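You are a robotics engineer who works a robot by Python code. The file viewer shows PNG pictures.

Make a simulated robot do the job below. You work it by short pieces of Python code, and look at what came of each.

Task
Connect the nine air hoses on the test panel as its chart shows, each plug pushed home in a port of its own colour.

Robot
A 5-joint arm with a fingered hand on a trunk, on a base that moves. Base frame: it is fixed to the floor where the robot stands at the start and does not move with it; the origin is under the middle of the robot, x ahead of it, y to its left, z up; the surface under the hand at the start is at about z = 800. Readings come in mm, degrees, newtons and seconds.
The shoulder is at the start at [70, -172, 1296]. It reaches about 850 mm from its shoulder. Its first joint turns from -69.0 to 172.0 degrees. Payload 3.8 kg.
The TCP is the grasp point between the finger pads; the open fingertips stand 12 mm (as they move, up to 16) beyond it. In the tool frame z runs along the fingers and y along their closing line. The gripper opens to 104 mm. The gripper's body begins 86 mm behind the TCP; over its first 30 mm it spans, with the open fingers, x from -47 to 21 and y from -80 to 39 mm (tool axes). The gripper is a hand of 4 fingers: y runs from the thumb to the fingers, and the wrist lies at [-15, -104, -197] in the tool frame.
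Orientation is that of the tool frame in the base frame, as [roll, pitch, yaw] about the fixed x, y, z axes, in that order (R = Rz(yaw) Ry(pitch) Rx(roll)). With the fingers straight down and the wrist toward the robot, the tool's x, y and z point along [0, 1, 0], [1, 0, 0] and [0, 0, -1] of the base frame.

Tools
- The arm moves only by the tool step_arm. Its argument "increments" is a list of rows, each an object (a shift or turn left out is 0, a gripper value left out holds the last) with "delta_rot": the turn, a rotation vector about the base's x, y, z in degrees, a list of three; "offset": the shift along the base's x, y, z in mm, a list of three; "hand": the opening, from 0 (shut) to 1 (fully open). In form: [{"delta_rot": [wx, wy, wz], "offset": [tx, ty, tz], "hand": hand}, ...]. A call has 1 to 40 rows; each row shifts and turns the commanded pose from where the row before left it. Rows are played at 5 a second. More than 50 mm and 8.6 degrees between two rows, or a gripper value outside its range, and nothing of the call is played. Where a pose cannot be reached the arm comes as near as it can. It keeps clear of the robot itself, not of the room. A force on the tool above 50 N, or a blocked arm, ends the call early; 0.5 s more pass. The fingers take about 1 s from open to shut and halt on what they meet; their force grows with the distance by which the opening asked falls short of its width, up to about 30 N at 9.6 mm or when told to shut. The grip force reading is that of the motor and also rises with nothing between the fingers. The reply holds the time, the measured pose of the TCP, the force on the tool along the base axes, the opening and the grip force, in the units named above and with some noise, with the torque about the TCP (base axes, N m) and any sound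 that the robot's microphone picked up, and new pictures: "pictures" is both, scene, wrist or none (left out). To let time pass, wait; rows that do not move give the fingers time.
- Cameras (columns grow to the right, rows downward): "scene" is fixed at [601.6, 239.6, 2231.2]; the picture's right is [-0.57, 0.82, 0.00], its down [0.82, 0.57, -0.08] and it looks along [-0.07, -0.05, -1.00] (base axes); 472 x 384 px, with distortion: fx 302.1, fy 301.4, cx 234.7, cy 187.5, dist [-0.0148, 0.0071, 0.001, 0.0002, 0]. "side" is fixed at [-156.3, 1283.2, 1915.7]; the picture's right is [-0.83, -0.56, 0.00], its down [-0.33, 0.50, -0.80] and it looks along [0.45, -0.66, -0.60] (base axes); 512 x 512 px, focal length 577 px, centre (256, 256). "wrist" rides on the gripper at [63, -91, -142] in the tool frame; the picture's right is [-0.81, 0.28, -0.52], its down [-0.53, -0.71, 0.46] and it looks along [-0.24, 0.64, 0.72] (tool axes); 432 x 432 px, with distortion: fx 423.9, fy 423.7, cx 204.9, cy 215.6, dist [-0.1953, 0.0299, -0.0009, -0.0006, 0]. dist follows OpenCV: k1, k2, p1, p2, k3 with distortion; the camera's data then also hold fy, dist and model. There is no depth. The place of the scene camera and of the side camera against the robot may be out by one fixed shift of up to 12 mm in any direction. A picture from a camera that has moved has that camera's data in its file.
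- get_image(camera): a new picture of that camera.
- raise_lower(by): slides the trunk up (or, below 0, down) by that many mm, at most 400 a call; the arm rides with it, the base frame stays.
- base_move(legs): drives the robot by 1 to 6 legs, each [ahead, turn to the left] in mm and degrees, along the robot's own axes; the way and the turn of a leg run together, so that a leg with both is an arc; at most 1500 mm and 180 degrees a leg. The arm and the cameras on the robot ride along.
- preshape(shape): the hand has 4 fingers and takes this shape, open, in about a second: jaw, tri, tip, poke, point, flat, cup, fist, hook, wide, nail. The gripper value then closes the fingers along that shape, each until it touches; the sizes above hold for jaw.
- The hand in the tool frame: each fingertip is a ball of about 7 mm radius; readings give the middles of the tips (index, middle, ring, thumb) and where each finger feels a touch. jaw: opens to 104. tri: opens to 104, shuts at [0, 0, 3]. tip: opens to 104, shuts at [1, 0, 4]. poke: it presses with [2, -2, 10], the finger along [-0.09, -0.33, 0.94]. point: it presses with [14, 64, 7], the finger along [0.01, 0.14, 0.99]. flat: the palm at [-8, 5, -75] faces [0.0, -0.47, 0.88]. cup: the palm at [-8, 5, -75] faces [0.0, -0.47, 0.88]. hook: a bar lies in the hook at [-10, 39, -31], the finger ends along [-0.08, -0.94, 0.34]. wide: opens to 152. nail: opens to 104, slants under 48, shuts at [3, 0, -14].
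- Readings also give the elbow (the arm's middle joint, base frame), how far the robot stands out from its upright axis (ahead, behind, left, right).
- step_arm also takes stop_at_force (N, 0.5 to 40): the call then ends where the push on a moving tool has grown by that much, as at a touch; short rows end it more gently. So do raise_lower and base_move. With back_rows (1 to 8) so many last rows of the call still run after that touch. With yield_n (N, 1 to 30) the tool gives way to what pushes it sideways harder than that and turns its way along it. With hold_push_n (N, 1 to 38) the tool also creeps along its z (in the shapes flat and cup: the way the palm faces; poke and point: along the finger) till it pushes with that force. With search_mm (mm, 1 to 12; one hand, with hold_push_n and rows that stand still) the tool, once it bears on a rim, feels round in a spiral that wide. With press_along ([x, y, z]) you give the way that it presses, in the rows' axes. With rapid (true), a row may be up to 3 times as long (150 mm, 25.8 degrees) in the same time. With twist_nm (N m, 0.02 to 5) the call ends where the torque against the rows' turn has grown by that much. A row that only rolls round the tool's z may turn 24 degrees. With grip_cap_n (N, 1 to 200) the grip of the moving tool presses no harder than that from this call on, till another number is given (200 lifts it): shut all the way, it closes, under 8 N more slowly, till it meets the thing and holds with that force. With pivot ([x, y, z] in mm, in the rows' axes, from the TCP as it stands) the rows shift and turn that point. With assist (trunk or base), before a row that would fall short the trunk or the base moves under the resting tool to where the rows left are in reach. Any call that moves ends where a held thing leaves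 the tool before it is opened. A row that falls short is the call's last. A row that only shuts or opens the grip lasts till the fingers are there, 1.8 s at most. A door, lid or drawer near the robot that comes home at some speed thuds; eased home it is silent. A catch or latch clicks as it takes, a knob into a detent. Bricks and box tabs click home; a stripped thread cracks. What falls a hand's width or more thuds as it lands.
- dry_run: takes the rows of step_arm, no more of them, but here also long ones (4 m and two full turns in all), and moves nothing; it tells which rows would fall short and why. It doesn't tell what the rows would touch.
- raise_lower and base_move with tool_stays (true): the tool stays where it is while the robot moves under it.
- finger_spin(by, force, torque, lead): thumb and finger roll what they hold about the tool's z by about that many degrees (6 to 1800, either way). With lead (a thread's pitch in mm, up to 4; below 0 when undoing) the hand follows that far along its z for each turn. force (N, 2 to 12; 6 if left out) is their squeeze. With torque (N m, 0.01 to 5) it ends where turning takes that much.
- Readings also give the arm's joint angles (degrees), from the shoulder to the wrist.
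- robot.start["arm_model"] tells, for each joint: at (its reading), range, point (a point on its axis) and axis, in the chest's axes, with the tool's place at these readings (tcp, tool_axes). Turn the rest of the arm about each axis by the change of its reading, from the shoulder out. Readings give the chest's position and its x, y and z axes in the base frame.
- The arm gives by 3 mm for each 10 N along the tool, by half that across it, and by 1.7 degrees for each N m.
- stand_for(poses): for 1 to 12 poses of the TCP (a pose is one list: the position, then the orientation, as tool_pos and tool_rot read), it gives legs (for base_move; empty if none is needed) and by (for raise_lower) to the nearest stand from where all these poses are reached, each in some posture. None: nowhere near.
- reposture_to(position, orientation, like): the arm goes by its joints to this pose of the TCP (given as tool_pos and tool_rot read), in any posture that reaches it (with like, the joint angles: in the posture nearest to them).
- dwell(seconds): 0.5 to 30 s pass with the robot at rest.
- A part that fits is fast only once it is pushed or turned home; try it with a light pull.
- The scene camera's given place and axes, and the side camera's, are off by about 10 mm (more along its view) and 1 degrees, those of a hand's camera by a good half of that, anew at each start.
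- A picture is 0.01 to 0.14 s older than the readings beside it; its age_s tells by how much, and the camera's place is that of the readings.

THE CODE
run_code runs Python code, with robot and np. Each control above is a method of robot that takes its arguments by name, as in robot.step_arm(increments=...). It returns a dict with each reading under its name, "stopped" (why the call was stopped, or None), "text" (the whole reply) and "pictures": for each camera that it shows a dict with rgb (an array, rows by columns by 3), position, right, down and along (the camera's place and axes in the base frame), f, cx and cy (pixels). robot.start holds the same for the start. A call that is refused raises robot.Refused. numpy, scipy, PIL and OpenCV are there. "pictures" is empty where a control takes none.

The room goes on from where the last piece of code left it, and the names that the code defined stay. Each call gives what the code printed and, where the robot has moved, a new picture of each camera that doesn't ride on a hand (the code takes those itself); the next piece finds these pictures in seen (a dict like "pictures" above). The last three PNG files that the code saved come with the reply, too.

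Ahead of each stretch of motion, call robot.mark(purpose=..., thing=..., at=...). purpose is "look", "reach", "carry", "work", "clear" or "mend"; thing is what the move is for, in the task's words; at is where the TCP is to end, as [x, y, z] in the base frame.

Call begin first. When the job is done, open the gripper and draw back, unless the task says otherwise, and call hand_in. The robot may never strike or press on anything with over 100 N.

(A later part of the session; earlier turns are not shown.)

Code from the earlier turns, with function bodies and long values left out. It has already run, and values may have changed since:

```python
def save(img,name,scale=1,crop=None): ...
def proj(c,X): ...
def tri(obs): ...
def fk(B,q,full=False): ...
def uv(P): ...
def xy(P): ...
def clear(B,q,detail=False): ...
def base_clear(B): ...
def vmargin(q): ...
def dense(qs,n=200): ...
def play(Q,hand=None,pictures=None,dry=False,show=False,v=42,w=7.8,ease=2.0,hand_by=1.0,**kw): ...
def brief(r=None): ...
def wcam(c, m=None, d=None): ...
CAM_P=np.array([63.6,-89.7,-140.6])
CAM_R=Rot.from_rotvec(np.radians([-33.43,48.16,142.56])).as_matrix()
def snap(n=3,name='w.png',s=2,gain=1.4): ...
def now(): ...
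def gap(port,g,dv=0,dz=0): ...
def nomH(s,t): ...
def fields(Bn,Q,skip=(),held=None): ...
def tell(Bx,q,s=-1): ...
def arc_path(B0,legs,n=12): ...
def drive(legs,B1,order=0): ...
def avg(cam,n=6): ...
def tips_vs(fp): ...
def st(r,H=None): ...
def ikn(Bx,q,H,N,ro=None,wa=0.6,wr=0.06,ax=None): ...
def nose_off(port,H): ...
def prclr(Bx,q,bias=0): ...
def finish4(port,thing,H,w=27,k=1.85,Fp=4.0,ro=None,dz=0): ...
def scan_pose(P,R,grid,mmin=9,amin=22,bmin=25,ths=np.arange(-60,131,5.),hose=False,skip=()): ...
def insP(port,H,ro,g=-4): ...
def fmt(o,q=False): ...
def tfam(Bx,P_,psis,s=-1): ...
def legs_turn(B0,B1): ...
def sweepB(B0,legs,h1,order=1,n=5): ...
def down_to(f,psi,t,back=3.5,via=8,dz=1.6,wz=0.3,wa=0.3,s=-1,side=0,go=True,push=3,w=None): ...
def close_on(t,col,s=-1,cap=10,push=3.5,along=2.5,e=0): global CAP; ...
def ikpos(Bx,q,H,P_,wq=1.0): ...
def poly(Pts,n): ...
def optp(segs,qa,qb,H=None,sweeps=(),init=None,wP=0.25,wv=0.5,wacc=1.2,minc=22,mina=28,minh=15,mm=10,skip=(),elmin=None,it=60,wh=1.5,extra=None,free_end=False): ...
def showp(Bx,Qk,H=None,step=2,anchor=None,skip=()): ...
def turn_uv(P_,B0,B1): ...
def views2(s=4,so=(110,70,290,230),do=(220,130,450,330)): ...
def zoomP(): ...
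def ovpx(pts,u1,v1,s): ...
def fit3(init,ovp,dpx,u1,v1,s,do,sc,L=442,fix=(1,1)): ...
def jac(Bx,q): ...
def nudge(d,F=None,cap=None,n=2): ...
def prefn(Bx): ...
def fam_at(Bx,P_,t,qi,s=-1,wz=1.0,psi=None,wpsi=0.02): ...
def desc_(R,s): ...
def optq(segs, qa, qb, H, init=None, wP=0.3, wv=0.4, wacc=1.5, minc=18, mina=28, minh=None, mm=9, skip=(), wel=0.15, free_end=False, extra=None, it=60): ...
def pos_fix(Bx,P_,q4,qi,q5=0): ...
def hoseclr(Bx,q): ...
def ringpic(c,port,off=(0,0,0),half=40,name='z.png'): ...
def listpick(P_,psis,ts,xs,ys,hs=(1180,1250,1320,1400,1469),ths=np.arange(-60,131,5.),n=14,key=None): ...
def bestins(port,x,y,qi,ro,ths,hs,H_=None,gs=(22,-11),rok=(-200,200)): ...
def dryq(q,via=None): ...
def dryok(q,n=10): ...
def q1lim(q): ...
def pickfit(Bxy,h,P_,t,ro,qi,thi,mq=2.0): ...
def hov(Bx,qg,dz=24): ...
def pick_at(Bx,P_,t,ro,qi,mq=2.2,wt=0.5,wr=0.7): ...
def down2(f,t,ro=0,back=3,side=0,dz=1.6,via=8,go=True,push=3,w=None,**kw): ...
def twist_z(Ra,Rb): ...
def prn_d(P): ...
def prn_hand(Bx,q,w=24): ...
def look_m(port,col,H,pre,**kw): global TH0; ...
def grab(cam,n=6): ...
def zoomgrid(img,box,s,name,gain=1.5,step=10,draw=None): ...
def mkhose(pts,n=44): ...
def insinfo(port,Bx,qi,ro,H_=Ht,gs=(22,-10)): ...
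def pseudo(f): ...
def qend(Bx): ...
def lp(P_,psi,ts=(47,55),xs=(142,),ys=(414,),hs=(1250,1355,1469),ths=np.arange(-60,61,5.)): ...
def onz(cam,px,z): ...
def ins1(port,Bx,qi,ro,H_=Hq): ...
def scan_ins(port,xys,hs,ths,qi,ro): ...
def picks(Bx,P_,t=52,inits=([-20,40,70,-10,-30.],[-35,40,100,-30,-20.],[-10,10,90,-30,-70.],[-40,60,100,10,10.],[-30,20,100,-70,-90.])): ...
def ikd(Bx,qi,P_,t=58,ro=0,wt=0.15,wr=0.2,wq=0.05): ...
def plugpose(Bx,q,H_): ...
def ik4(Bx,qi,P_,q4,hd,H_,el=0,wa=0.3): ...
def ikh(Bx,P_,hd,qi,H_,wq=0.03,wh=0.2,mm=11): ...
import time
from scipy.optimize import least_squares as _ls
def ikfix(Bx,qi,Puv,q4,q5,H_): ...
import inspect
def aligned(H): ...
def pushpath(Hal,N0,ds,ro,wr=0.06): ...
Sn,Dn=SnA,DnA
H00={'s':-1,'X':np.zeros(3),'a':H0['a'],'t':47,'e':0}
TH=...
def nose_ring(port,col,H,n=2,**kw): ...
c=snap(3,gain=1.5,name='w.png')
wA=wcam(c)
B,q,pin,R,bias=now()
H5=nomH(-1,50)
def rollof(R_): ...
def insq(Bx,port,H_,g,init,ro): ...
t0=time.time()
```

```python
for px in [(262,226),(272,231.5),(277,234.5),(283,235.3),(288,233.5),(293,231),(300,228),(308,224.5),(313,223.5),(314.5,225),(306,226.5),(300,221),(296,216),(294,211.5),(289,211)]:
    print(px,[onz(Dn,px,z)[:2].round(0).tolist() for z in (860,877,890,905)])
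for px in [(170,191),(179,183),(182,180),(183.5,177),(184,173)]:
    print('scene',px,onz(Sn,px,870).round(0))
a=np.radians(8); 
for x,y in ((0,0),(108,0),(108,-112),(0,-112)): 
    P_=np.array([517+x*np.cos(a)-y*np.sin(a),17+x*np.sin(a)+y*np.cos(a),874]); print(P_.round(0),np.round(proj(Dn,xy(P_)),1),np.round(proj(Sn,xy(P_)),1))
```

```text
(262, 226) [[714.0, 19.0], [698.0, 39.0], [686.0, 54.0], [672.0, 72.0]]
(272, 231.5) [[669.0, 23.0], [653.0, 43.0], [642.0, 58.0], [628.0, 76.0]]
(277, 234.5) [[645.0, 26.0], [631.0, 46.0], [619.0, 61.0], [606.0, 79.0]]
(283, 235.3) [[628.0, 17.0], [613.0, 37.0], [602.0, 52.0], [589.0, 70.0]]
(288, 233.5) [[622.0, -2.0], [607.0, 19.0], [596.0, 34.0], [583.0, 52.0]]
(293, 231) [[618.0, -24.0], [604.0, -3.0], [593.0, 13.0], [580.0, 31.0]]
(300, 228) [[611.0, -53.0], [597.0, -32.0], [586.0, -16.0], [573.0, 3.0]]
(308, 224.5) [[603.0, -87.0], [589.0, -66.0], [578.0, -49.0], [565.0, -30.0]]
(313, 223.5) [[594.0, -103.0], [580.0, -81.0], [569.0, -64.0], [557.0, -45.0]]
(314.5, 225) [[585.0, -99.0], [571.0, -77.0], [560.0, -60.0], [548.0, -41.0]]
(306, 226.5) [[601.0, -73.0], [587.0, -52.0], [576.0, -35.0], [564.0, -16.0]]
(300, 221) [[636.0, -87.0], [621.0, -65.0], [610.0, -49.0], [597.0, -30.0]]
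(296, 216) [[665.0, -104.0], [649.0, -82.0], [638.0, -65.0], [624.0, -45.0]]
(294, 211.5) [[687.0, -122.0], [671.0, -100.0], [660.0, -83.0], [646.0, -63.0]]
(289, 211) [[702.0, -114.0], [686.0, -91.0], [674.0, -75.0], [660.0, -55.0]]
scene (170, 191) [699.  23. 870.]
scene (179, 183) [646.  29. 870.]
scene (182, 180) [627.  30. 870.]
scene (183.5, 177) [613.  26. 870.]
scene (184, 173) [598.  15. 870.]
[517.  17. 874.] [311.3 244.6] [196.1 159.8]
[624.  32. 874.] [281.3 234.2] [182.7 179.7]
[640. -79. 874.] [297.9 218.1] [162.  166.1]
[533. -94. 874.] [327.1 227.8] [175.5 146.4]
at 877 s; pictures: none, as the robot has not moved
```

```python
B,q,pin,R,bias=now()
ra=ikfix(B,q,(690,-80,1066),-58,-55,H00)
rb=ikfix(B,q,(645,-68,1066),-69,-50,H00)
rc=ikfix(B,q,(590,-30,1055),-74,-45,H00)
Q=dense([q,ra,rb,rc],40)
for k in Q[::5]: print(tell(B,k),'m %.0f'%vmargin(k[None])[0],hoseclr(B,k))
def camview(Bx,qq,pts):
    p,R_=fk(Bx,qq)[:2]; cc=dict(wA); cc['position']=p+R_@CAM_P; M=R_@CAM_R; cc['right'],cc['down'],cc['along']=M[:,0],M[:,1],M[:,2]
    return uv(cc['position']).round(0),[np.round(proj(cc,xy(P_))).tolist() for P_ in pts]
PTS=[(627,30,870),(598,15,885),(570,-65,888),(621,-65,877),(718,-107,850)]
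for k in (rb,rc,ikfix(B,q,(540,-10,1030),-74,-45,H00),ikfix(B,q,(560,60,1010),-60,-32,H00)): print(camview(B,k,PTS),tell(B,k),vmargin(k[None]))
```

```text
[ 725.  -83. 1064.] q [-41.  64.  64. -48. -60.] hd/t/roll [  5.4  46.4 -80.1] {'cyl1_hand': 44, 'cyl2_hand': 33, 'cap2_hand': 48} [9, 141, 4] m 25 {'y2': (5, 1, [664.0, 19.0, 1040.0])}
[ 709.  -84. 1066.] q [-43.  64.  67. -53. -57.] hd/t/roll [  6.4  42.9 -79.1] {'cyl1_hand': 54, 'cyl2_hand': 44} [24, 148, 8] m 23 {'y2': (9, 1, [658.0, 18.0, 1033.0])}
[ 693.  -83. 1067.] q [-44.  64.  71. -58. -55.] hd/t/roll [  6.9  40.4 -78.2] {'cyl2_hand': 58} [41, 157, 8] m 22 {'y2': (9, 5, [650.0, 15.0, 1017.0])}
[ 675.  -80. 1068.] q [-46.  63.  74. -63. -53.] hd/t/roll [  7.2  38.3 -77.3] {} [59, 167, 12] m 20 {}
[ 656.  -75. 1068.] q [-48.  63.  78. -67. -51.] hd/t/roll [  6.9  37.2 -76.8] {} [77, 180, 22] m 18 {}
[ 639.  -66. 1065.] q [-50.  63.  83. -70. -49.] hd/t/roll [  5.4  38.9 -77.4] {} [94, 195, 29] m 16 {}
[ 623.  -55. 1062.] q [-52.  63.  87. -72. -48.] hd/t/roll [  2.3  43.  -78.3] {} [111, 212, 36] m 14 {}
[ 607.  -43. 1059.] q [-55.  64.  92. -74. -46.] hd/t/roll [ -3.5  50.5 -79.3] {} [129, 227, 45] m 11 {}
(array([ 493.,   -8., 1137.]), [[495.0, 70.0], [481.0, 32.0], [346.0, -35.0], [347.0, 38.0], [300.0, 122.0]]) [ 647.  -71. 1067.] q [-49.  63.  81. -69. -50.] hd/t/roll [  6.3  37.7 -77. ] {} [86, 187, 26] [17.39]
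(array([ 440.,   14., 1141.]), [[395.0, 152.0], [381.0, 125.0], [269.0, 64.0], [270.0, 120.0], [233.0, 180.0]]) [ 593.  -32. 1055.] q [-57.  65.  96. -74. -45.] hd/t/roll [-12.3  61.2 -80.4] {} [129, 236, 58] [8.63]
(array([ 399.,   24., 1134.]), [[325.0, 228.0], [310.0, 208.0], [208.0, 155.0], [212.0, 200.0], [181.0, 247.0]]) [ 543.  -12. 1030.] q [-60.  62. 103. -74. -45.] hd/t/roll [120.5 -70.3 -81.8] {} [113, 254, 85] [6.34]
(array([ 418.,   52., 1118.]), [[171.0, 200.0], [147.0, 181.0], [27.0, 144.0], [46.0, 193.0], [33.0, 251.0]]) [ 563.   58. 1009.] q [-59.  67. 106. -60. -32.] hd/t/roll [ 19.3  34.5 -74.4] {} [111, 269, 65] [6.52]
at 877 s; pictures: none, as the robot has not moved
```

```python
rc=ikfix(B,q,(585,-8,1046),-73,-42,H00)
Q=dense([q,ra,rb,rc],40); print(vmargin(Q).min(),camview(B,rc,PTS))
robot.mark(purpose='mend',thing=TH,at=[float(x) for x in fk(B,rc)[0]])
r=play(Q,v=32,hand=22/104,grip_cap_n=200); brief(r)
c=snap(4,gain=1.4,name='w.png'); cB=c; wB=wcam(c)
Sn['rgb']=avg('scene',6)['rgb']; Dn['rgb']=avg('side',6)['rgb']
zoomgrid(Dn['rgb'],(262,190,332,250),14,'sd.png',gain=1.5)
zoomgrid(Sn['rgb'],(120,120,220,220),9,'sc.png',gain=1.5)
```

```text
9.720739157907367 (array([ 435.,   29., 1135.]), [[341.0, 146.0], [323.0, 121.0], [209.0, 70.0], [217.0, 123.0], [189.0, 183.0]])
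t 878.9 tcp uv [ 583.2   -9.  1045. ] B [   0.4  267.7   52.2 1483. ] q [-56.5  64.3  98.5 -73.  -41.7] F uv [ 0.2 -0.1  0.4] w 23.2 gf 0.1 bias [-0.4  0.4 -0.7] [ 0.  0. -0.] stopped None
at 879 s; pictures: scene, side, w.png, sd.png, sc.png
```

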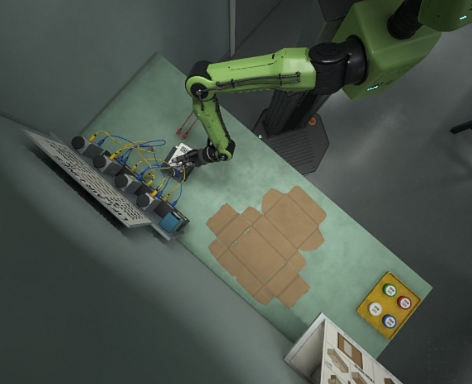

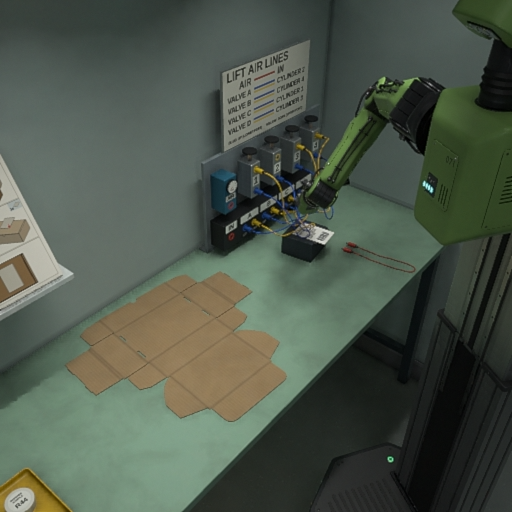

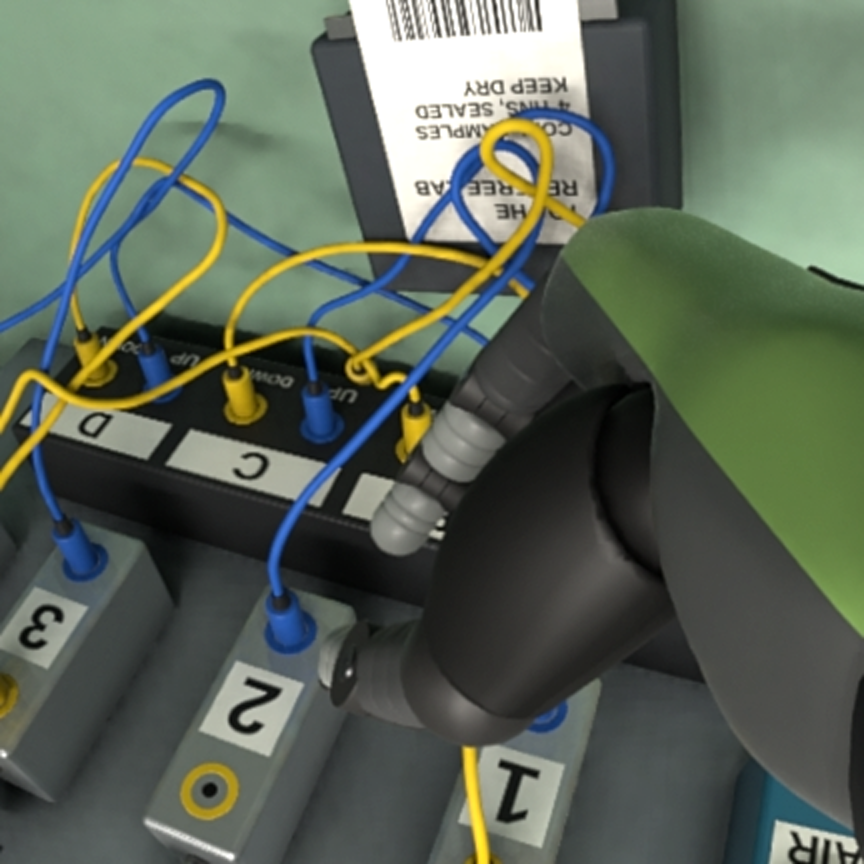

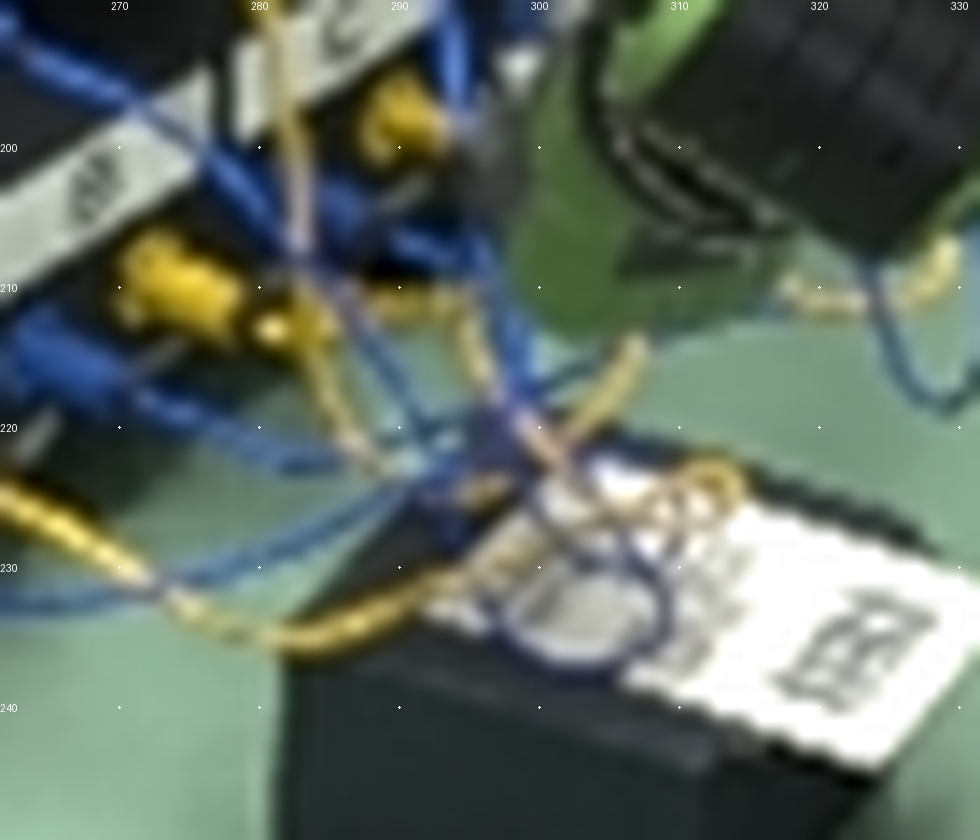

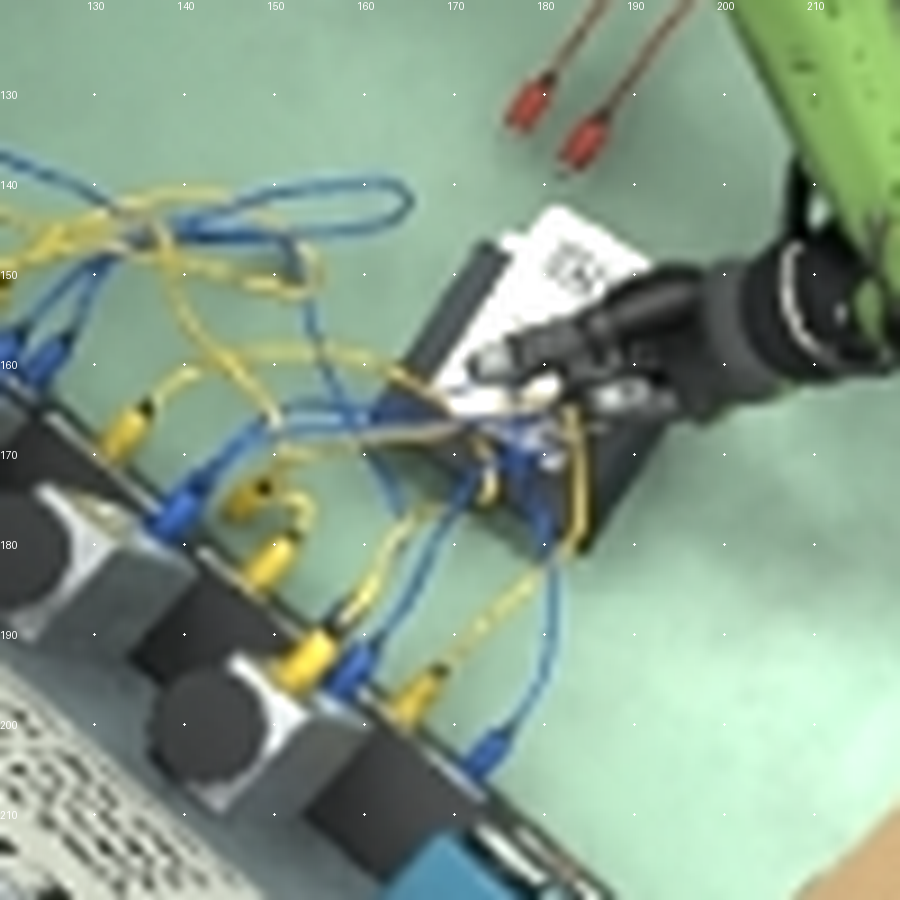

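```python
zoomgrid(np.array(cB['rgb'],float),(205,40,315,160),8,'z.png',gain=1.2)
Dn['rgb']=avg('side',16)['rgb']
zoomgrid(Dn['rgb'],(285,212,325,242),24,'sd.png',gain=1.15)
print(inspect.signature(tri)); pseudo(tri)
```

```text
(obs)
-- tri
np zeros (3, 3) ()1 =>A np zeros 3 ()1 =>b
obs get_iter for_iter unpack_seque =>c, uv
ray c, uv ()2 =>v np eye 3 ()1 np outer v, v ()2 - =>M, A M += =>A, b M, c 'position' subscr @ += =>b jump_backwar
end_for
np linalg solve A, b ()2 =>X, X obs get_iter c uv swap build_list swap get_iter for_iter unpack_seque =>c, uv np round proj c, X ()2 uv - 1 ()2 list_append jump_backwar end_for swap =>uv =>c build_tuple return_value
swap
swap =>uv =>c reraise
at 879 s; pictures: z.png, sd.png
```

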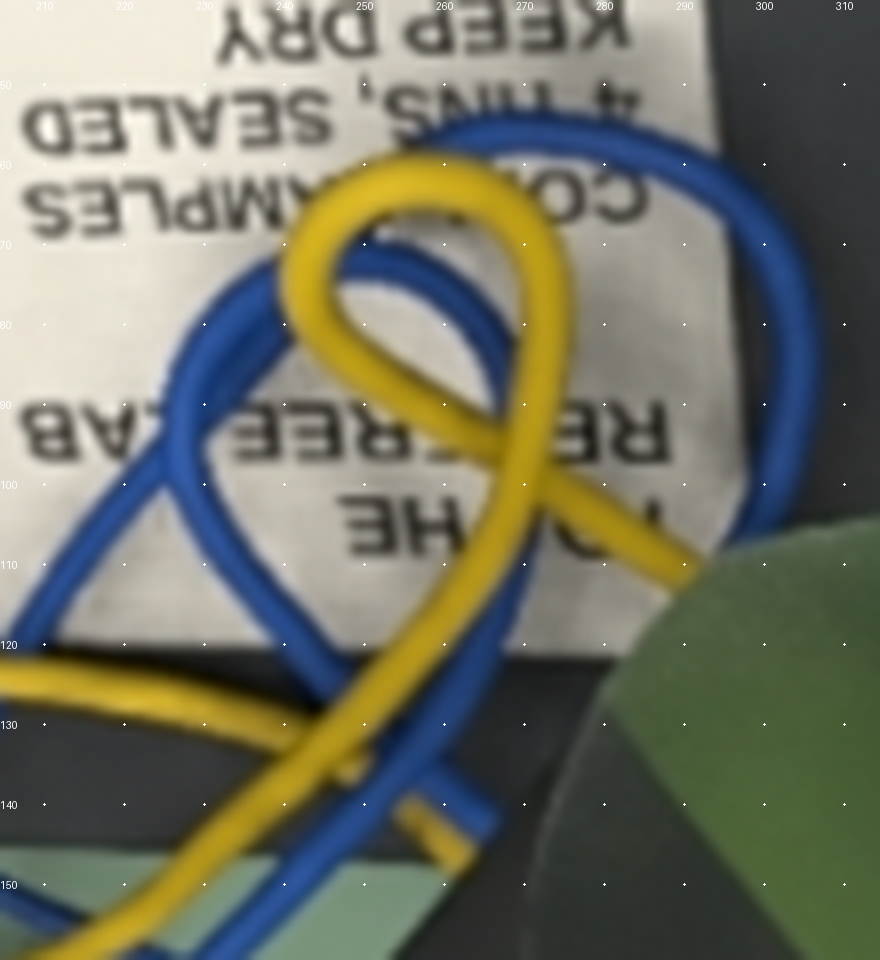

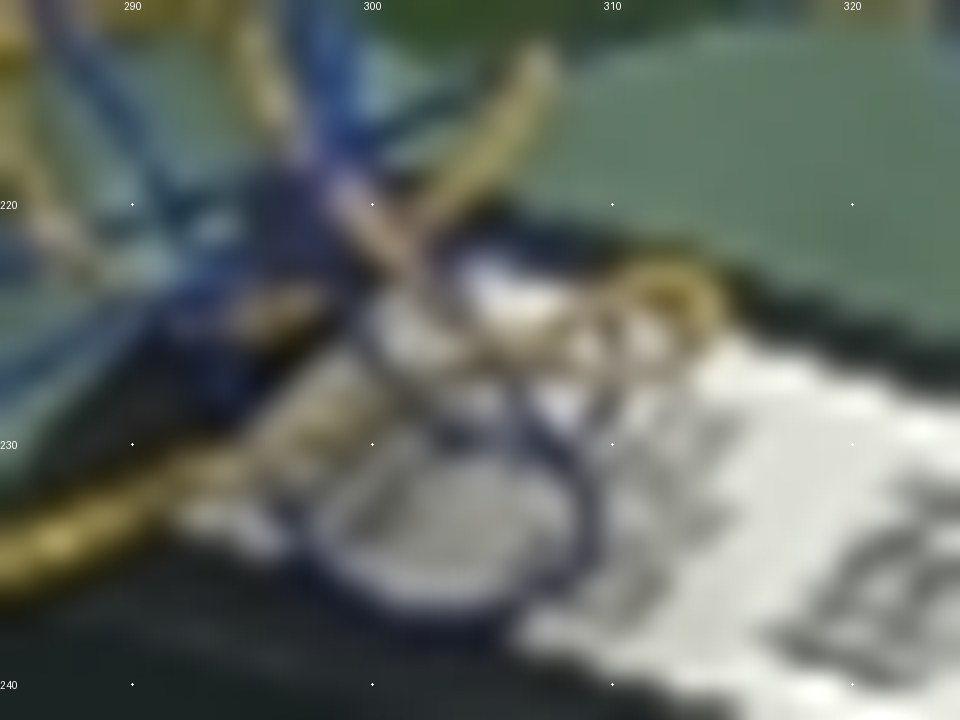

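```python
def epi(pw,zs=(876,885,895,905,915,925)):
    return [(z,onz(wB,pw,z)[:2].round(0).tolist(),np.round(proj(Dn,xy(onz(wB,pw,z))),1).tolist()) for z in zs]
for nm,pw in (('apex',(256,62)),('right side',(242.5,75)),('left side',(273,77)),('cross',(270,97)),('left leg',(290,111)),('ret1',(258,120)),('ret2',(240,138)),('blue loop',(304,85)),('blue apex',(270,56)),('blue2 apex',(250,72))):
    print(nm,epi(pw))
print(uv(wB['position']))
print(tri([(wB,(256,62)),(Dn,(313.7,224.7))]))
print([uv(tri([(wB,a_),(Dn,b_)])[0]).round(0) for a_,b_ in (((256,62),(313.7,224.7)),((270,97),(305,226.3)))])
print(onz(wB,(212,120),874),onz(wB,(290,122),874))
```

```text
apex [(876, [560.0, -27.0], [308.4, 233.0]), (885, [555.0, -25.0], [309.3, 231.5]), (895, [550.0, -22.0], [310.4, 229.8]), (905, [545.0, -20.0], [311.4, 228.1]), (915, [540.0, -17.0], [312.5, 226.4]), (925, [535.0, -15.0], [313.6, 224.7])]
right side [(876, [571.0, -37.0], [307.2, 230.4]), (885, [566.0, -34.0], [308.2, 229.0]), (895, [561.0, -31.0], [309.3, 227.4]), (905, [555.0, -28.0], [310.4, 225.8]), (915, [550.0, -25.0], [311.5, 224.2]), (925, [544.0, -23.0], [312.6, 222.6])]
left side [(876, [570.0, -15.0], [303.7, 233.6]), (885, [565.0, -13.0], [304.8, 232.0]), (895, [559.0, -11.0], [306.0, 230.3]), (905, [554.0, -9.0], [307.2, 228.6]), (915, [548.0, -7.0], [308.4, 226.9]), (925, [543.0, -5.0], [309.7, 225.1])]
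cross [(876, [586.0, -16.0], [299.9, 231.5]), (885, [580.0, -14.0], [301.1, 230.1]), (895, [574.0, -12.0], [302.4, 228.5]), (905, [568.0, -10.0], [303.7, 226.8]), (915, [562.0, -8.0], [305.1, 225.1]), (925, [556.0, -6.0], [306.5, 223.5])]
left leg [(876, [595.0, -1.0], [294.9, 232.5]), (885, [589.0, 0.0], [296.2, 231.1]), (895, [582.0, 2.0], [297.7, 229.4]), (905, [576.0, 3.0], [299.2, 227.7]), (915, [569.0, 5.0], [300.7, 226.0]), (925, [563.0, 6.0], [302.3, 224.3])]
ret1 [(876, [607.0, -25.0], [296.1, 228.1]), (885, [601.0, -22.0], [297.4, 226.7]), (895, [594.0, -20.0], [298.8, 225.2]), (905, [587.0, -17.0], [300.3, 223.7]), (915, [580.0, -15.0], [301.8, 222.2]), (925, [573.0, -13.0], [303.2, 220.6])]
ret2 [(876, [627.0, -39.0], [293.8, 224.1]), (885, [620.0, -36.0], [295.1, 222.9]), (895, [612.0, -33.0], [296.7, 221.5]), (905, [604.0, -30.0], [298.2, 220.2]), (915, [597.0, -27.0], [299.7, 218.8]), (925, [589.0, -24.0], [301.3, 217.4])]
blue loop [(876, [572.0, 7.0], [299.0, 236.2]), (885, [567.0, 8.0], [300.3, 234.6]), (895, [561.0, 9.0], [301.6, 232.8]), (905, [556.0, 10.0], [303.0, 231.0]), (915, [550.0, 12.0], [304.4, 229.1]), (925, [545.0, 13.0], [305.8, 227.3])]
blue apex [(876, [554.0, -18.0], [308.1, 234.9]), (885, [550.0, -16.0], [309.1, 233.4]), (895, [545.0, -14.0], [310.1, 231.6]), (905, [540.0, -11.0], [311.2, 229.9]), (915, [535.0, -9.0], [312.3, 228.1]), (925, [530.0, -7.0], [313.4, 226.2])]
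blue2 apex [(876, [568.0, -31.0], [307.0, 231.5]), (885, [563.0, -29.0], [308.0, 230.1]), (895, [558.0, -26.0], [309.1, 228.4]), (905, [552.0, -24.0], [310.2, 226.8]), (915, [547.0, -21.0], [311.3, 225.1]), (925, [542.0, -18.0], [312.5, 223.5])]
[ 426.69   39.   1137.  ]
(array([530.62, -67.32, 925.08]), [array([-0. , -0.3]), array([-0.1, -0. ])])
[array([535., -15., 925.]), array([564.,  -9., 910.])]
[615.31 -62.17 874.  ] [605.26  -0.74 874.  ]
at 879 s; pictures: none, as the robot has not moved
```

```python
for pw,pd in (((242.5,75),(311.5,223.6)),((273,77),(309,227)),((273,77),(310.5,226.8))):
    X_,e_=tri([(wB,pw),(Dn,pd)]); print(uv(X_).round(0),e_)
EYE=np.array([546,-15,919.]); NRM=np.array([0.42,0.2,0.88]); NRM/=np.linalg.norm(NRM)
TIPC=np.array([1.3,0,3.4])
def ikeye(Bx,qi,P_,nrm=NRM,wn=20,mq=7):
    def r(x):
        p,R_=fk(Bx,x)[:2]
        return np.r_[uv(p+R_@TIPC)-P_, wn*(uv(-R_[:,1])-nrm), 2*min(0,vmargin(x[None])[0]-mq)]
    return _ls(r,np.array(qi,float)).x
def teye(Bx,x):
    p,R_=fk(Bx,x)[:2]; z=uv(R_[:,2]); y=uv(-R_[:,1])
    return '%s q %s m %.0f fing hd %.0f pitch %.0f  off-normal %.0f'%(uv(p+R_@TIPC).round(0),x.round(0),vmargin(x[None])[0],np.degrees(np.arctan2(z[1],z[0])),np.degrees(np.arcsin(z[2])),np.degrees(np.arccos(y@NRM)))+' %s %s %s'%(prn_hand(Bx,x),{k:v for k,v in clear(Bx,x,True).items() if v<40},hoseclr(Bx,x))
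B,q,pin,R,bias=now()
for th in (52.2,40):
  for h in (1483,1420,1360,1300):
    Bx=np.array([B[0],B[1],th,h])
    for qi in (q,[-20,45,90,-60,-80]):
        print(th,h,teye(Bx,ikeye(Bx,qi,EYE)))
```

```text
[549. -25. 918.] [array([0.1, 0.9]), array([0.1, 0.1])]
[547.  -7. 916.] [array([-0.1, -1.4]), array([-0.2, -0.2])]
[543.  -6. 920.] [array([-0.4, -4.5]), array([-0.7, -0.5])]
52.2 1483 [546. -15. 919.] q [-19.  38.  62. -79. -83.] m 36 fing hd -53 pitch -6  off-normal nan [(8, 15), (15, 12), (9, 16)] {'printer_hand': 3, 'label_hand': 16} {'b3': (2, 15, [542.0, 19.0, 892.0])}
52.2 1483 [546. -15. 919.] q [-58.  53.  82. -28. -84.] m 8 fing hd -1 pitch -25  off-normal nan [(20, 18), (18, 18), (21, 18)] {'printer_hand': 24, 'label_hand': 23} {}
52.2 1420 [546. -15. 919.] q [-59.  58.  96. -59. -69.] m 7 fing hd -19 pitch -14  off-normal 6 [(15, 15), (14, 12), (13, 16)] {'printer_hand': 12, 'label_hand': 16} {}
52.2 1420 [546. -15. 919.] q [ -4.  40.  46. -96. -76.] m 19 fing hd -77 pitch 6  off-normal nan [(-3, 15), (14, 12), (8, 12)] {'printer_hand': -5, 'label_hand': 16} {'b3': (-7, 16, [540.0, 13.0, 889.0])}
52.2 1360 [546. -15. 919.] q [-59.  61. 104. -79. -62.] m 7 fing hd -27 pitch -2  off-normal 14 [(4, 15), (7, 11), (4, 16)] {'printer_hand': 1, 'label_hand': 6} {'b3': (11, 15, [540.0, 13.0, 889.0])}
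52.2 1360 [546. -15. 919.] q [   6.   44.   35. -106.  -72.] m 9 fing hd -93 pitch 14  off-normal nan [(-7, 15), (15, 12), (10, 12)] {'printer_hand': -9, 'label_hand': 18} {'b3': (-5, 12, [540.0, 10.0, 888.0]), 'y4': (10, 17, [570.0, 35.0, 842.0])}
52.2 1300 [546. -15. 919.] q [ -40.   54.   96. -108.  -69.] m 7 fing hd -48 pitch 15  off-normal 21 [(-9, 15), (1, 12), (-1, 16)] {'printer_hand': -11, 'label_hand': 5} {'b3': (-1, 14, [542.0, 19.0, 892.0])}
52.2 1300 [546. -15. 919.] q [ -40.   54.   96. -108.  -69.] m 7 fing hd -48 pitch 15  off-normal 21 [(-9, 15), (1, 12), (-1, 16)] {'printer_hand': -11, 'label_hand': 5} {'b3': (-1, 14, [542.0, 19.0, 892.0])}
40 1483 [546. -15. 919.] q [ -29.   41.   83.  -61. -104.] m 37 fing hd -25 pitch -19  off-normal nan [(18, 15), (17, 12), (16, 16)] {'printer_hand': 15, 'label_hand': 20} {}
40 1483 [546. -15. 919.] q [ -29.   41.   83.  -61. -104.] m 37 fing hd -25 pitch -19  off-normal nan [(18, 15), (17, 12), (16, 16)] {'printer_hand': 15, 'label_hand': 20} {}
40 1420 [546. -15. 919.] q [-24.  43.  89. -85. -97.] m 30 fing hd -41 pitch -12  off-normal nan [(12, 15), (15, 12), (12, 16)] {'printer_hand': 8, 'label_hand': 17} {'b3': (9, 15, [542.0, 19.0, 892.0])}
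40 1420 [546. -15. 919.] q [-24.  43.  89. -85. -97.] m 30 fing hd -41 pitch -12  off-normal nan [(12, 15), (15, 12), (12, 16)] {'printer_hand': 8, 'label_hand': 17} {'b3': (9, 15, [542.0, 19.0, 892.0])}
40 1360 [546. -15. 919.] q [ -16.   45.   90. -104.  -92.] m 11 fing hd -55 pitch -5  off-normal nan [(7, 15), (14, 12), (9, 16)] {'printer_hand': 2, 'label_hand': 16} {'b3': (1, 15, [542.0, 19.0, 892.0])}
40 1360 [546. -15. 919.] q [ -16.   45.   90. -104.  -92.] m 11 fing hd -55 pitch -5  off-normal nan [(7, 15), (14, 12), (9, 16)] {'printer_hand': 2, 'label_hand': 16} {'b3': (1, 15, [542.0, 19.0, 892.0])}
40 1300 [546. -15. 919.] q [ -25.   52.  103. -108.  -88.] m 7 fing hd -49 pitch 1  off-normal 8 [(1, 15), (9, 12), (3, 16)] {'printer_hand': -2, 'label_hand': 11} {'b3': (2, 15, [540.0, 16.0, 891.0])}
40 1300 [546. -15. 919.] q [ -25.   52.  103. -108.  -88.] m 7 fing hd -49 pitch 1  off-normal 8 [(1, 15), (9, 12), (3, 16)] {'printer_hand': -2, 'label_hand': 11} {'b3': (2, 15, [540.0, 16.0, 891.0])}
at 879 s; pictures: none, as the robot has not moved
```

```python
for th in (36,40,44,47):
    Bx=np.array([B[0],B[1],th,1483.])
    print('theta',th)
    for t in (45,52,58):
        Hx=nomH(-1,t); s=''
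        qq=[-40,70,40,40,0]
        for g in (26,-9):
            qq,sk,ro,err=insq(Bx,'2y',Hx,g,qq,-22); s+=' | g%d sk %.0f roll %.0f %s m %.0f hose %.0f'%(g,sk,ro,qq.round(0),vmargin(qq[None])[0],fields(Bx[None],qq[None],(),Hx)[2][0])
        print('  t',t,s)
    for h in (1330,1370,1410):
        Bx[3]=h
        for qq,d in picks(Bx,(640,205),53):
            if d[0]>-30: print('   pick',h,np.round(d,0),qq.round(0),'m %.0f'%vmargin(qq[None])[0],prn_hand(Bx,qq),{k:v for k,v in clear(Bx,qq,True).items() if v<30})
```

```text
theta 36
  t 45  | g26 sk 0 roll -25 [-49.  82.  58.  24.   7.] m 17 hose 59 | g-9 sk 16 roll -20 [-30.  69.  54.  17.  -8.] m 36 hose 44
  t 52  | g26 sk 0 roll -14 [-37.  73.  47.  39.  -2.] m 29 hose 62 | g-9 sk 11 roll -24 [-31.  69.  54.  18. -14.] m 35 hose 47
  t 58  | g26 sk 0 roll -8 [-29.  67.  39.  48.  -8.] m 37 hose 64 | g-9 sk 6 roll -29 [-32.  70.  54.  18. -20.] m 34 hose 47
   pick 1330 [-20.  53.   0.] [-14.  38.  82. -11. -23.] m 52 [(122, 8), (150, 8), (133, 8)] {'table_hand': 14}
   pick 1370 [-21.  53.  -0.] [-10.  33.  72.  -4. -28.] m 56 [(124, 8), (152, 8), (135, 8)] {'table_hand': 14}
   pick 1410 [-22.  53.  -0.] [ -5.  29.  59.   3. -32.] m 52 [(125, 8), (154, 8), (137, 8)] {'table_hand': 14}
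theta 40
  t 45  | g26 sk 0 roll -12 [-41.  73.  41.  45.   7.] m 25 hose 63 | g-9 sk 8 roll -29 [-44.  76.  54.  17.  -0.] m 22 hose 48
  t 52  | g26 sk 0 roll -6 [-32.  67.  32.  54.   0.] m 30 hose 65 | g-9 sk 2 roll -34 [-45.  77.  55.  17.  -6.] m 21 hose 46
  t 58  | g26 sk 0 roll -3 [-25.  64.  24.  61.  -6.] m 22 hose 66 | g-9 sk 0 roll -25 [-36.  71.  44.  32. -12.] m 30 hose 57
   pick 1330 [-12.  53.  -0.] [-21.  44.  80.  -1. -17.] m 45 [(103, 6), (130, 6), (112, 6)] {'table_hand': 14}
   pick 1370 [-16.  53.  -0.] [-15.  38.  70.   2. -23.] m 51 [(112, 8), (139, 6), (122, 6)] {'table_hand': 14}
   pick 1410 [-18.  53.   0.] [ -9.  33.  58.   8. -28.] m 56 [(117, 8), (145, 8), (128, 8)] {'table_hand': 14}
theta 44
  t 45  | g26 sk 0 roll -8 [-38.  69.  28.  56.   8.] m 26 hose 64 | g-9 sk 0 roll -32 [-53.  80.  49.  24.   8.] m 13 hose 50
  t 52  | g26 sk 0 roll -4 [-29.  65.  20.  63.   0.] m 18 hose 65 | g-9 sk 0 roll -21 [-39.  71.  36.  40.  -2.] m 27 hose 58
  t 58  | g26 sk 0 roll -3 [-23.  62.  13.  68.  -6.] m 11 hose 66 | g-9 sk 0 roll -17 [-31.  67.  28.  48. -10.] m 26 hose 60
   pick 1330 [-2. 53. -0.] [-27.  50.  74.  13. -14.] m 39 [(72, 6), (100, 6), (82, 6)] {'table_hand': 14}
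   pick 1370 [-8. 53.  0.] [-20.  42.  67.  11. -20.] m 46 [(90, 6), (118, 6), (100, 6)] {'table_hand': 14}
   pick 1410 [-13.  53.   0.] [-13.  36.  56.  15. -25.] m 53 [(103, 6), (130, 6), (113, 6)] {'table_hand': 14}
theta 47
  t 45  | g26 sk 0 roll -7 [-37.  67.  21.  61.   7.] m 19 hose 64 | g-9 sk 0 roll -24 [-48.  74.  37.  38.   7.] m 18 hose 55
  t 52  | g26 sk 0 roll -5 [-29.  63.  13.  67.  -0.] m 11 hose 65 | g-9 sk 0 roll -18 [-37.  68.  27.  48.  -2.] m 25 hose 59
  t 58  | g26 sk 0 roll -5 [-23.  61.   6.  71.  -7.] m 4 hose 65 | g-9 sk 0 roll -16 [-29.  65.  19.  54. -10.] m 17 hose 60
   pick 1330 [ 5. 53. -0.] [-30.  53.  68.  23. -14.] m 36 [(50, 6), (80, 6), (62, 6)] {'table_hand': 14, 'printer_arm': 26}
   pick 1370 [-3. 53.  0.] [-23.  45.  63.  19. -18.] m 43 [(73, 6), (102, 6), (84, 6)] {'table_hand': 14}
   pick 1410 [-8. 53. -0.] [-16.  38.  53.  21. -23.] m 50 [(90, 6), (117, 6), (100, 6)] {'table_hand': 14}
at 879 s; pictures: none, as the robot has not moved
```

```python
def ikeye2(Bx,qi,P_,hd,pitch=None,wn=20,wh=0.3,mq=8):
    def r(x):
        p,R_=fk(Bx,x)[:2]; z=uv(R_[:,2])
        return np.r_[uv(p+R_@TIPC)-P_, wn*(uv(-R_[:,1])-NRM), wh*(np.degrees(np.arctan2(z[1],z[0]))-hd), 0 if pitch is None else wh*(np.degrees(np.arcsin(z[2]))-pitch), 2*min(0,vmargin(x[None])[0]-mq)]
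    return _ls(r,np.array(qi,float)).x
def teye(Bx,x):
    p,R_=fk(Bx,x)[:2]; z=uv(R_[:,2]); y=uv(-R_[:,1])
    return '%s q %s m %.0f fing hd %.0f pitch %.0f  off-normal %.0f'%(uv(p+R_@TIPC).round(0),x.round(0),vmargin(x[None])[0],np.degrees(np.arctan2(z[1],z[0])),np.degrees(np.arcsin(z[2])),np.degrees(np.arccos(min(1,y@NRM/np.linalg.norm(y)))))+' %s %s %s'%(prn_hand(Bx,x),{k:v for k,v in clear(Bx,x,True).items() if v<40},hoseclr(Bx,x))
for hd in (-15,-25,-35,-45):
    qe=ikeye2(B,[-35,42,75,-60,-88],EYE,hd); print(teye(B,qe))
    z=uv(fk(B,qe)[1][:,2]); 
    qp=ikeye2(B,qe,EYE-38*z,hd); print('    pre',teye(B,qp), camview(B,qp,[EYE,(535,-15,925),(564,-9,910)]))
```

```text
[546. -15. 919.] q [-50.  48.  83. -45. -84.] m 16 fing hd -15 pitch -20  off-normal 2 [(20, 18), (17, 12), (17, 16)] {'printer_hand': 18, 'label_hand': 19} {}
    pre [511.  -6. 932.] q [-56.  50.  93. -50. -80.] m 10 fing hd -15 pitch -22  off-normal 0 [(36, 18), (27, 18), (30, 18)] {'label_hand': 36} {} (array([ 411.,  -13., 1082.]), [[165.0, 323.0], [170.0, 315.0], [166.0, 342.0]])
[546. -15. 919.] q [-42.  45.  81. -57. -84.] m 24 fing hd -25 pitch -15  off-normal 3 [(15, 15), (15, 12), (14, 16)] {'printer_hand': 12, 'label_hand': 18} {}
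    pre [513.   0. 929.] q [-47.  45.  90. -62. -82.] m 19 fing hd -25 pitch -17  off-normal 1 [(33, 18), (26, 18), (27, 18)] {'label_hand': 33} {} (array([ 405.,   22., 1073.]), [[165.0, 322.0], [165.0, 313.0], [173.0, 343.0]])
[546. -15. 919.] q [-34.  42.  76. -67. -85.] m 32 fing hd -35 pitch -12  off-normal 3 [(12, 15), (14, 12), (11, 16)] {'printer_hand': 8, 'label_hand': 17} {'b3': (12, 15, [540.0, 16.0, 891.0])}
    pre [516.   6. 927.] q [-38.  41.  86. -73. -83.] m 28 fing hd -35 pitch -13  off-normal 1 [(29, 18), (26, 18), (24, 18)] {'printer_hand': 31, 'label_hand': 33} {} (array([ 409.,   56., 1064.]), [[165.0, 322.0], [160.0, 311.0], [179.0, 344.0]])
[546. -15. 919.] q [-26.  39.  69. -75. -84.] m 40 fing hd -45 pitch -8  off-normal 1 [(9, 15), (14, 12), (10, 16)] {'printer_hand': 5, 'label_hand': 16} {'b3': (6, 15, [542.0, 19.0, 892.0])}
    pre [520.  12. 925.] q [-29.  38.  78. -81. -83.] m 34 fing hd -45 pitch -10  off-normal 0 [(26, 18), (26, 18), (22, 18)] {'printer_hand': 26, 'label_hand': 36} {} (array([ 421.,   87., 1056.]), [[164.0, 322.0], [156.0, 309.0], [185.0, 345.0]])
at 879 s; pictures: none, as the robot has not moved
```

```python
qe=ikeye2(B,[-42,45,81,-57,-84],EYE,-25); zf=uv(fk(B,qe)[1][:,2])
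qp=ikeye2(B,qe,EYE-38*zf,-25)
qm=ikeye2(B,qp,np.array([512,2,962.]),-27,wn=8)
print(teye(B,qm),camview(B,qm,[EYE,(535,-15,925),(564,-9,910)]))
Q=dense([q,qm,qp],40)
for k in Q[::5]: print(teye(B,k))
Q=dense([q,qm],40)
robot.mark(purpose='mend',thing=TH,at=[float(x) for x in xy(EYE)])
r=play(Q,v=36,hand=17/104); brief(r)
c=snap(4,gain=1.3,name='w.png'); cC=c; wC=wcam(c)
print([np.round(proj(wC,xy(P_))) for P_ in (EYE,(535,-15,925),(564,-9,910))])
```

```text
[512.   2. 962.] q [-50.  48.  97. -70. -76.] m 16 fing hd -27 pitch -14  off-normal 4 [(64, 18), (58, 18), (59, 18)] {} {} (array([ 398.,   32., 1099.]), [[195.0, 289.0], [196.0, 279.0], [203.0, 309.0]])
[ 586.  -12. 1046.] q [-56.  64.  98. -73. -42.] m 10 fing hd -36 pitch 2  off-normal 26 [(126, 11), (123, 11), (124, 11)] {} {}
[ 566.  -16. 1028.] q [-55.  60.  98. -73. -51.] m 11 fing hd -34 pitch -1  off-normal 19 [(112, 17), (108, 11), (109, 11)] {} {}
[ 549.  -15. 1011.] q [-54.  57.  98. -72. -58.] m 12 fing hd -32 pitch -4  off-normal 14 [(97, 17), (96, 11), (95, 17)] {} {}
[535. -12. 995.] q [-53.  54.  98. -72. -65.] m 13 fing hd -30 pitch -7  off-normal 10 [(86, 15), (85, 16), (83, 15)] {} {}
[523.  -7. 980.] q [-52.  51.  98. -71. -71.] m 14 fing hd -29 pitch -10  off-normal 7 [(76, 15), (74, 12), (73, 15)] {} {}
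[514.  -1. 966.] q [-51.  49.  97. -70. -75.] m 15 fing hd -27 pitch -13  off-normal 4 [(68, 18), (62, 18), (63, 18)] {} {}
[510.   5. 954.] q [-49.  47.  96. -69. -78.] m 17 fing hd -26 pitch -15  off-normal 3 [(57, 18), (51, 18), (51, 18)] {} {}
[510.   3. 940.] q [-48.  45.  93. -65. -81.] m 18 fing hd -25 pitch -16  off-normal 2 [(44, 18), (37, 18), (38, 18)] {} {}
t 880.4 tcp uv [510.4   5.  963.3] B [   0.5  267.9   52.2 1483. ] q [-50.   48.2  97.  -69.9 -76.3] F uv [0.5 0.  0.7] w 13.8 gf 0.1 bias [-0.6 -0.6 -0.4] [ 0.   0.1 -0. ] stopped None
[array([181., 283.]), array([181., 273.]), array([189., 302.])]
at 880 s; pictures: scene, side, w.png
```

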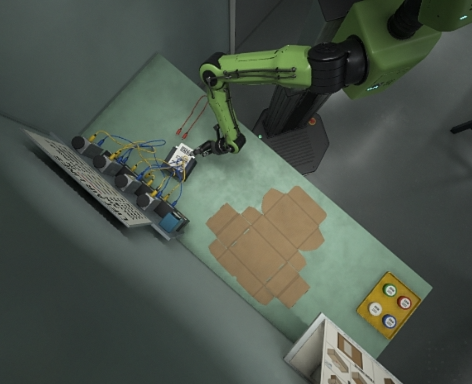

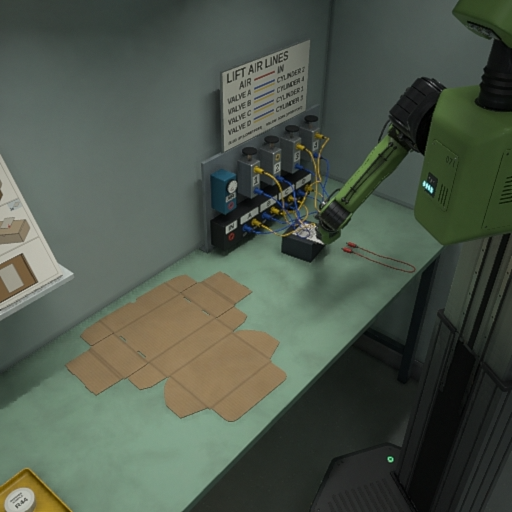

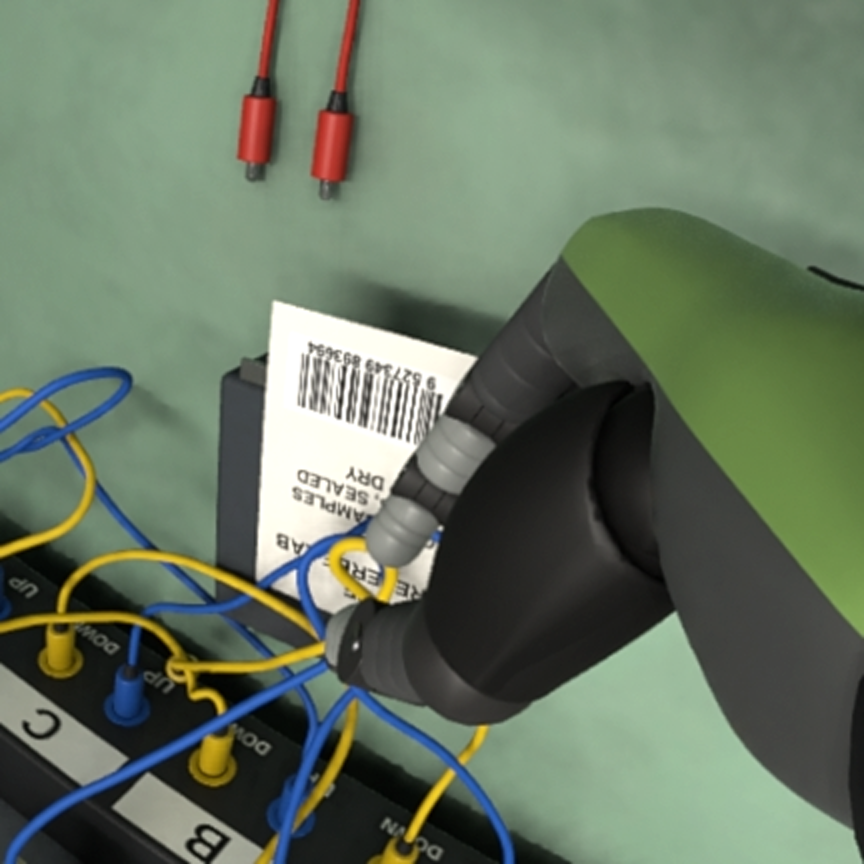

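```python
REDP=[onz(wC,(128.5,65),807),onz(wC,(166.5,73.5),807)]; print(REDP,[onz(wC,(137,0),802),onz(wC,(177,0),802)])
B,q,pin,R,bias=now()
Q=dense([q,qp,qe],50)
r=play(Q,v=14,hand=20/104,hand_by=0.3,stop_at_force=3); brief(r); st(r)
c=snap(3,gain=1.3,name='w.png'); wD=wcam(c)
print([np.round(proj(wD,xy(P_))) for P_ in (EYE,(535,-15,925),(564,-9,910))])
Sn['rgb']=avg('scene',6)['rgb']; Dn['rgb']=avg('side',8)['rgb']
zoomgrid(Dn['rgb'],(280,195,345,245),14,'sd.png',gain=1.3)
zoomgrid(Sn['rgb'],(160,135,215,185),16,'sc.png',gain=1.3)
```

```text
[array([ 468.33, -150.47,  807.  ]), array([ 463.84, -114.49,  807.  ])] [array([ 417.01, -159.22,  802.  ]), array([ 408.33, -124.02,  802.  ])]
t 883.9 tcp uv [541.8 -14.  916.6] B [   0.4  267.9   52.2 1483. ] q [-42.1  44.5  80.7 -56.9 -84.6] F uv [ 0.3 -0.7  0.4] w 18.7 gf 0.0 bias [-2.  -1.5 -1.3] [0.1 0.  0.1] stopped None
t 883.9 F [0.2, -0.7, 0.4] w 18.7 gf 0.0 tips [0.8, 15.7, 4.5] [-0.2, -17.8, 3.0] touch None z 916.3 None
[array([185., 297.]), array([187., 284.]), array([193., 321.])]
at 884 s; pictures: scene, side, w.png, sd.png, sc.png
```

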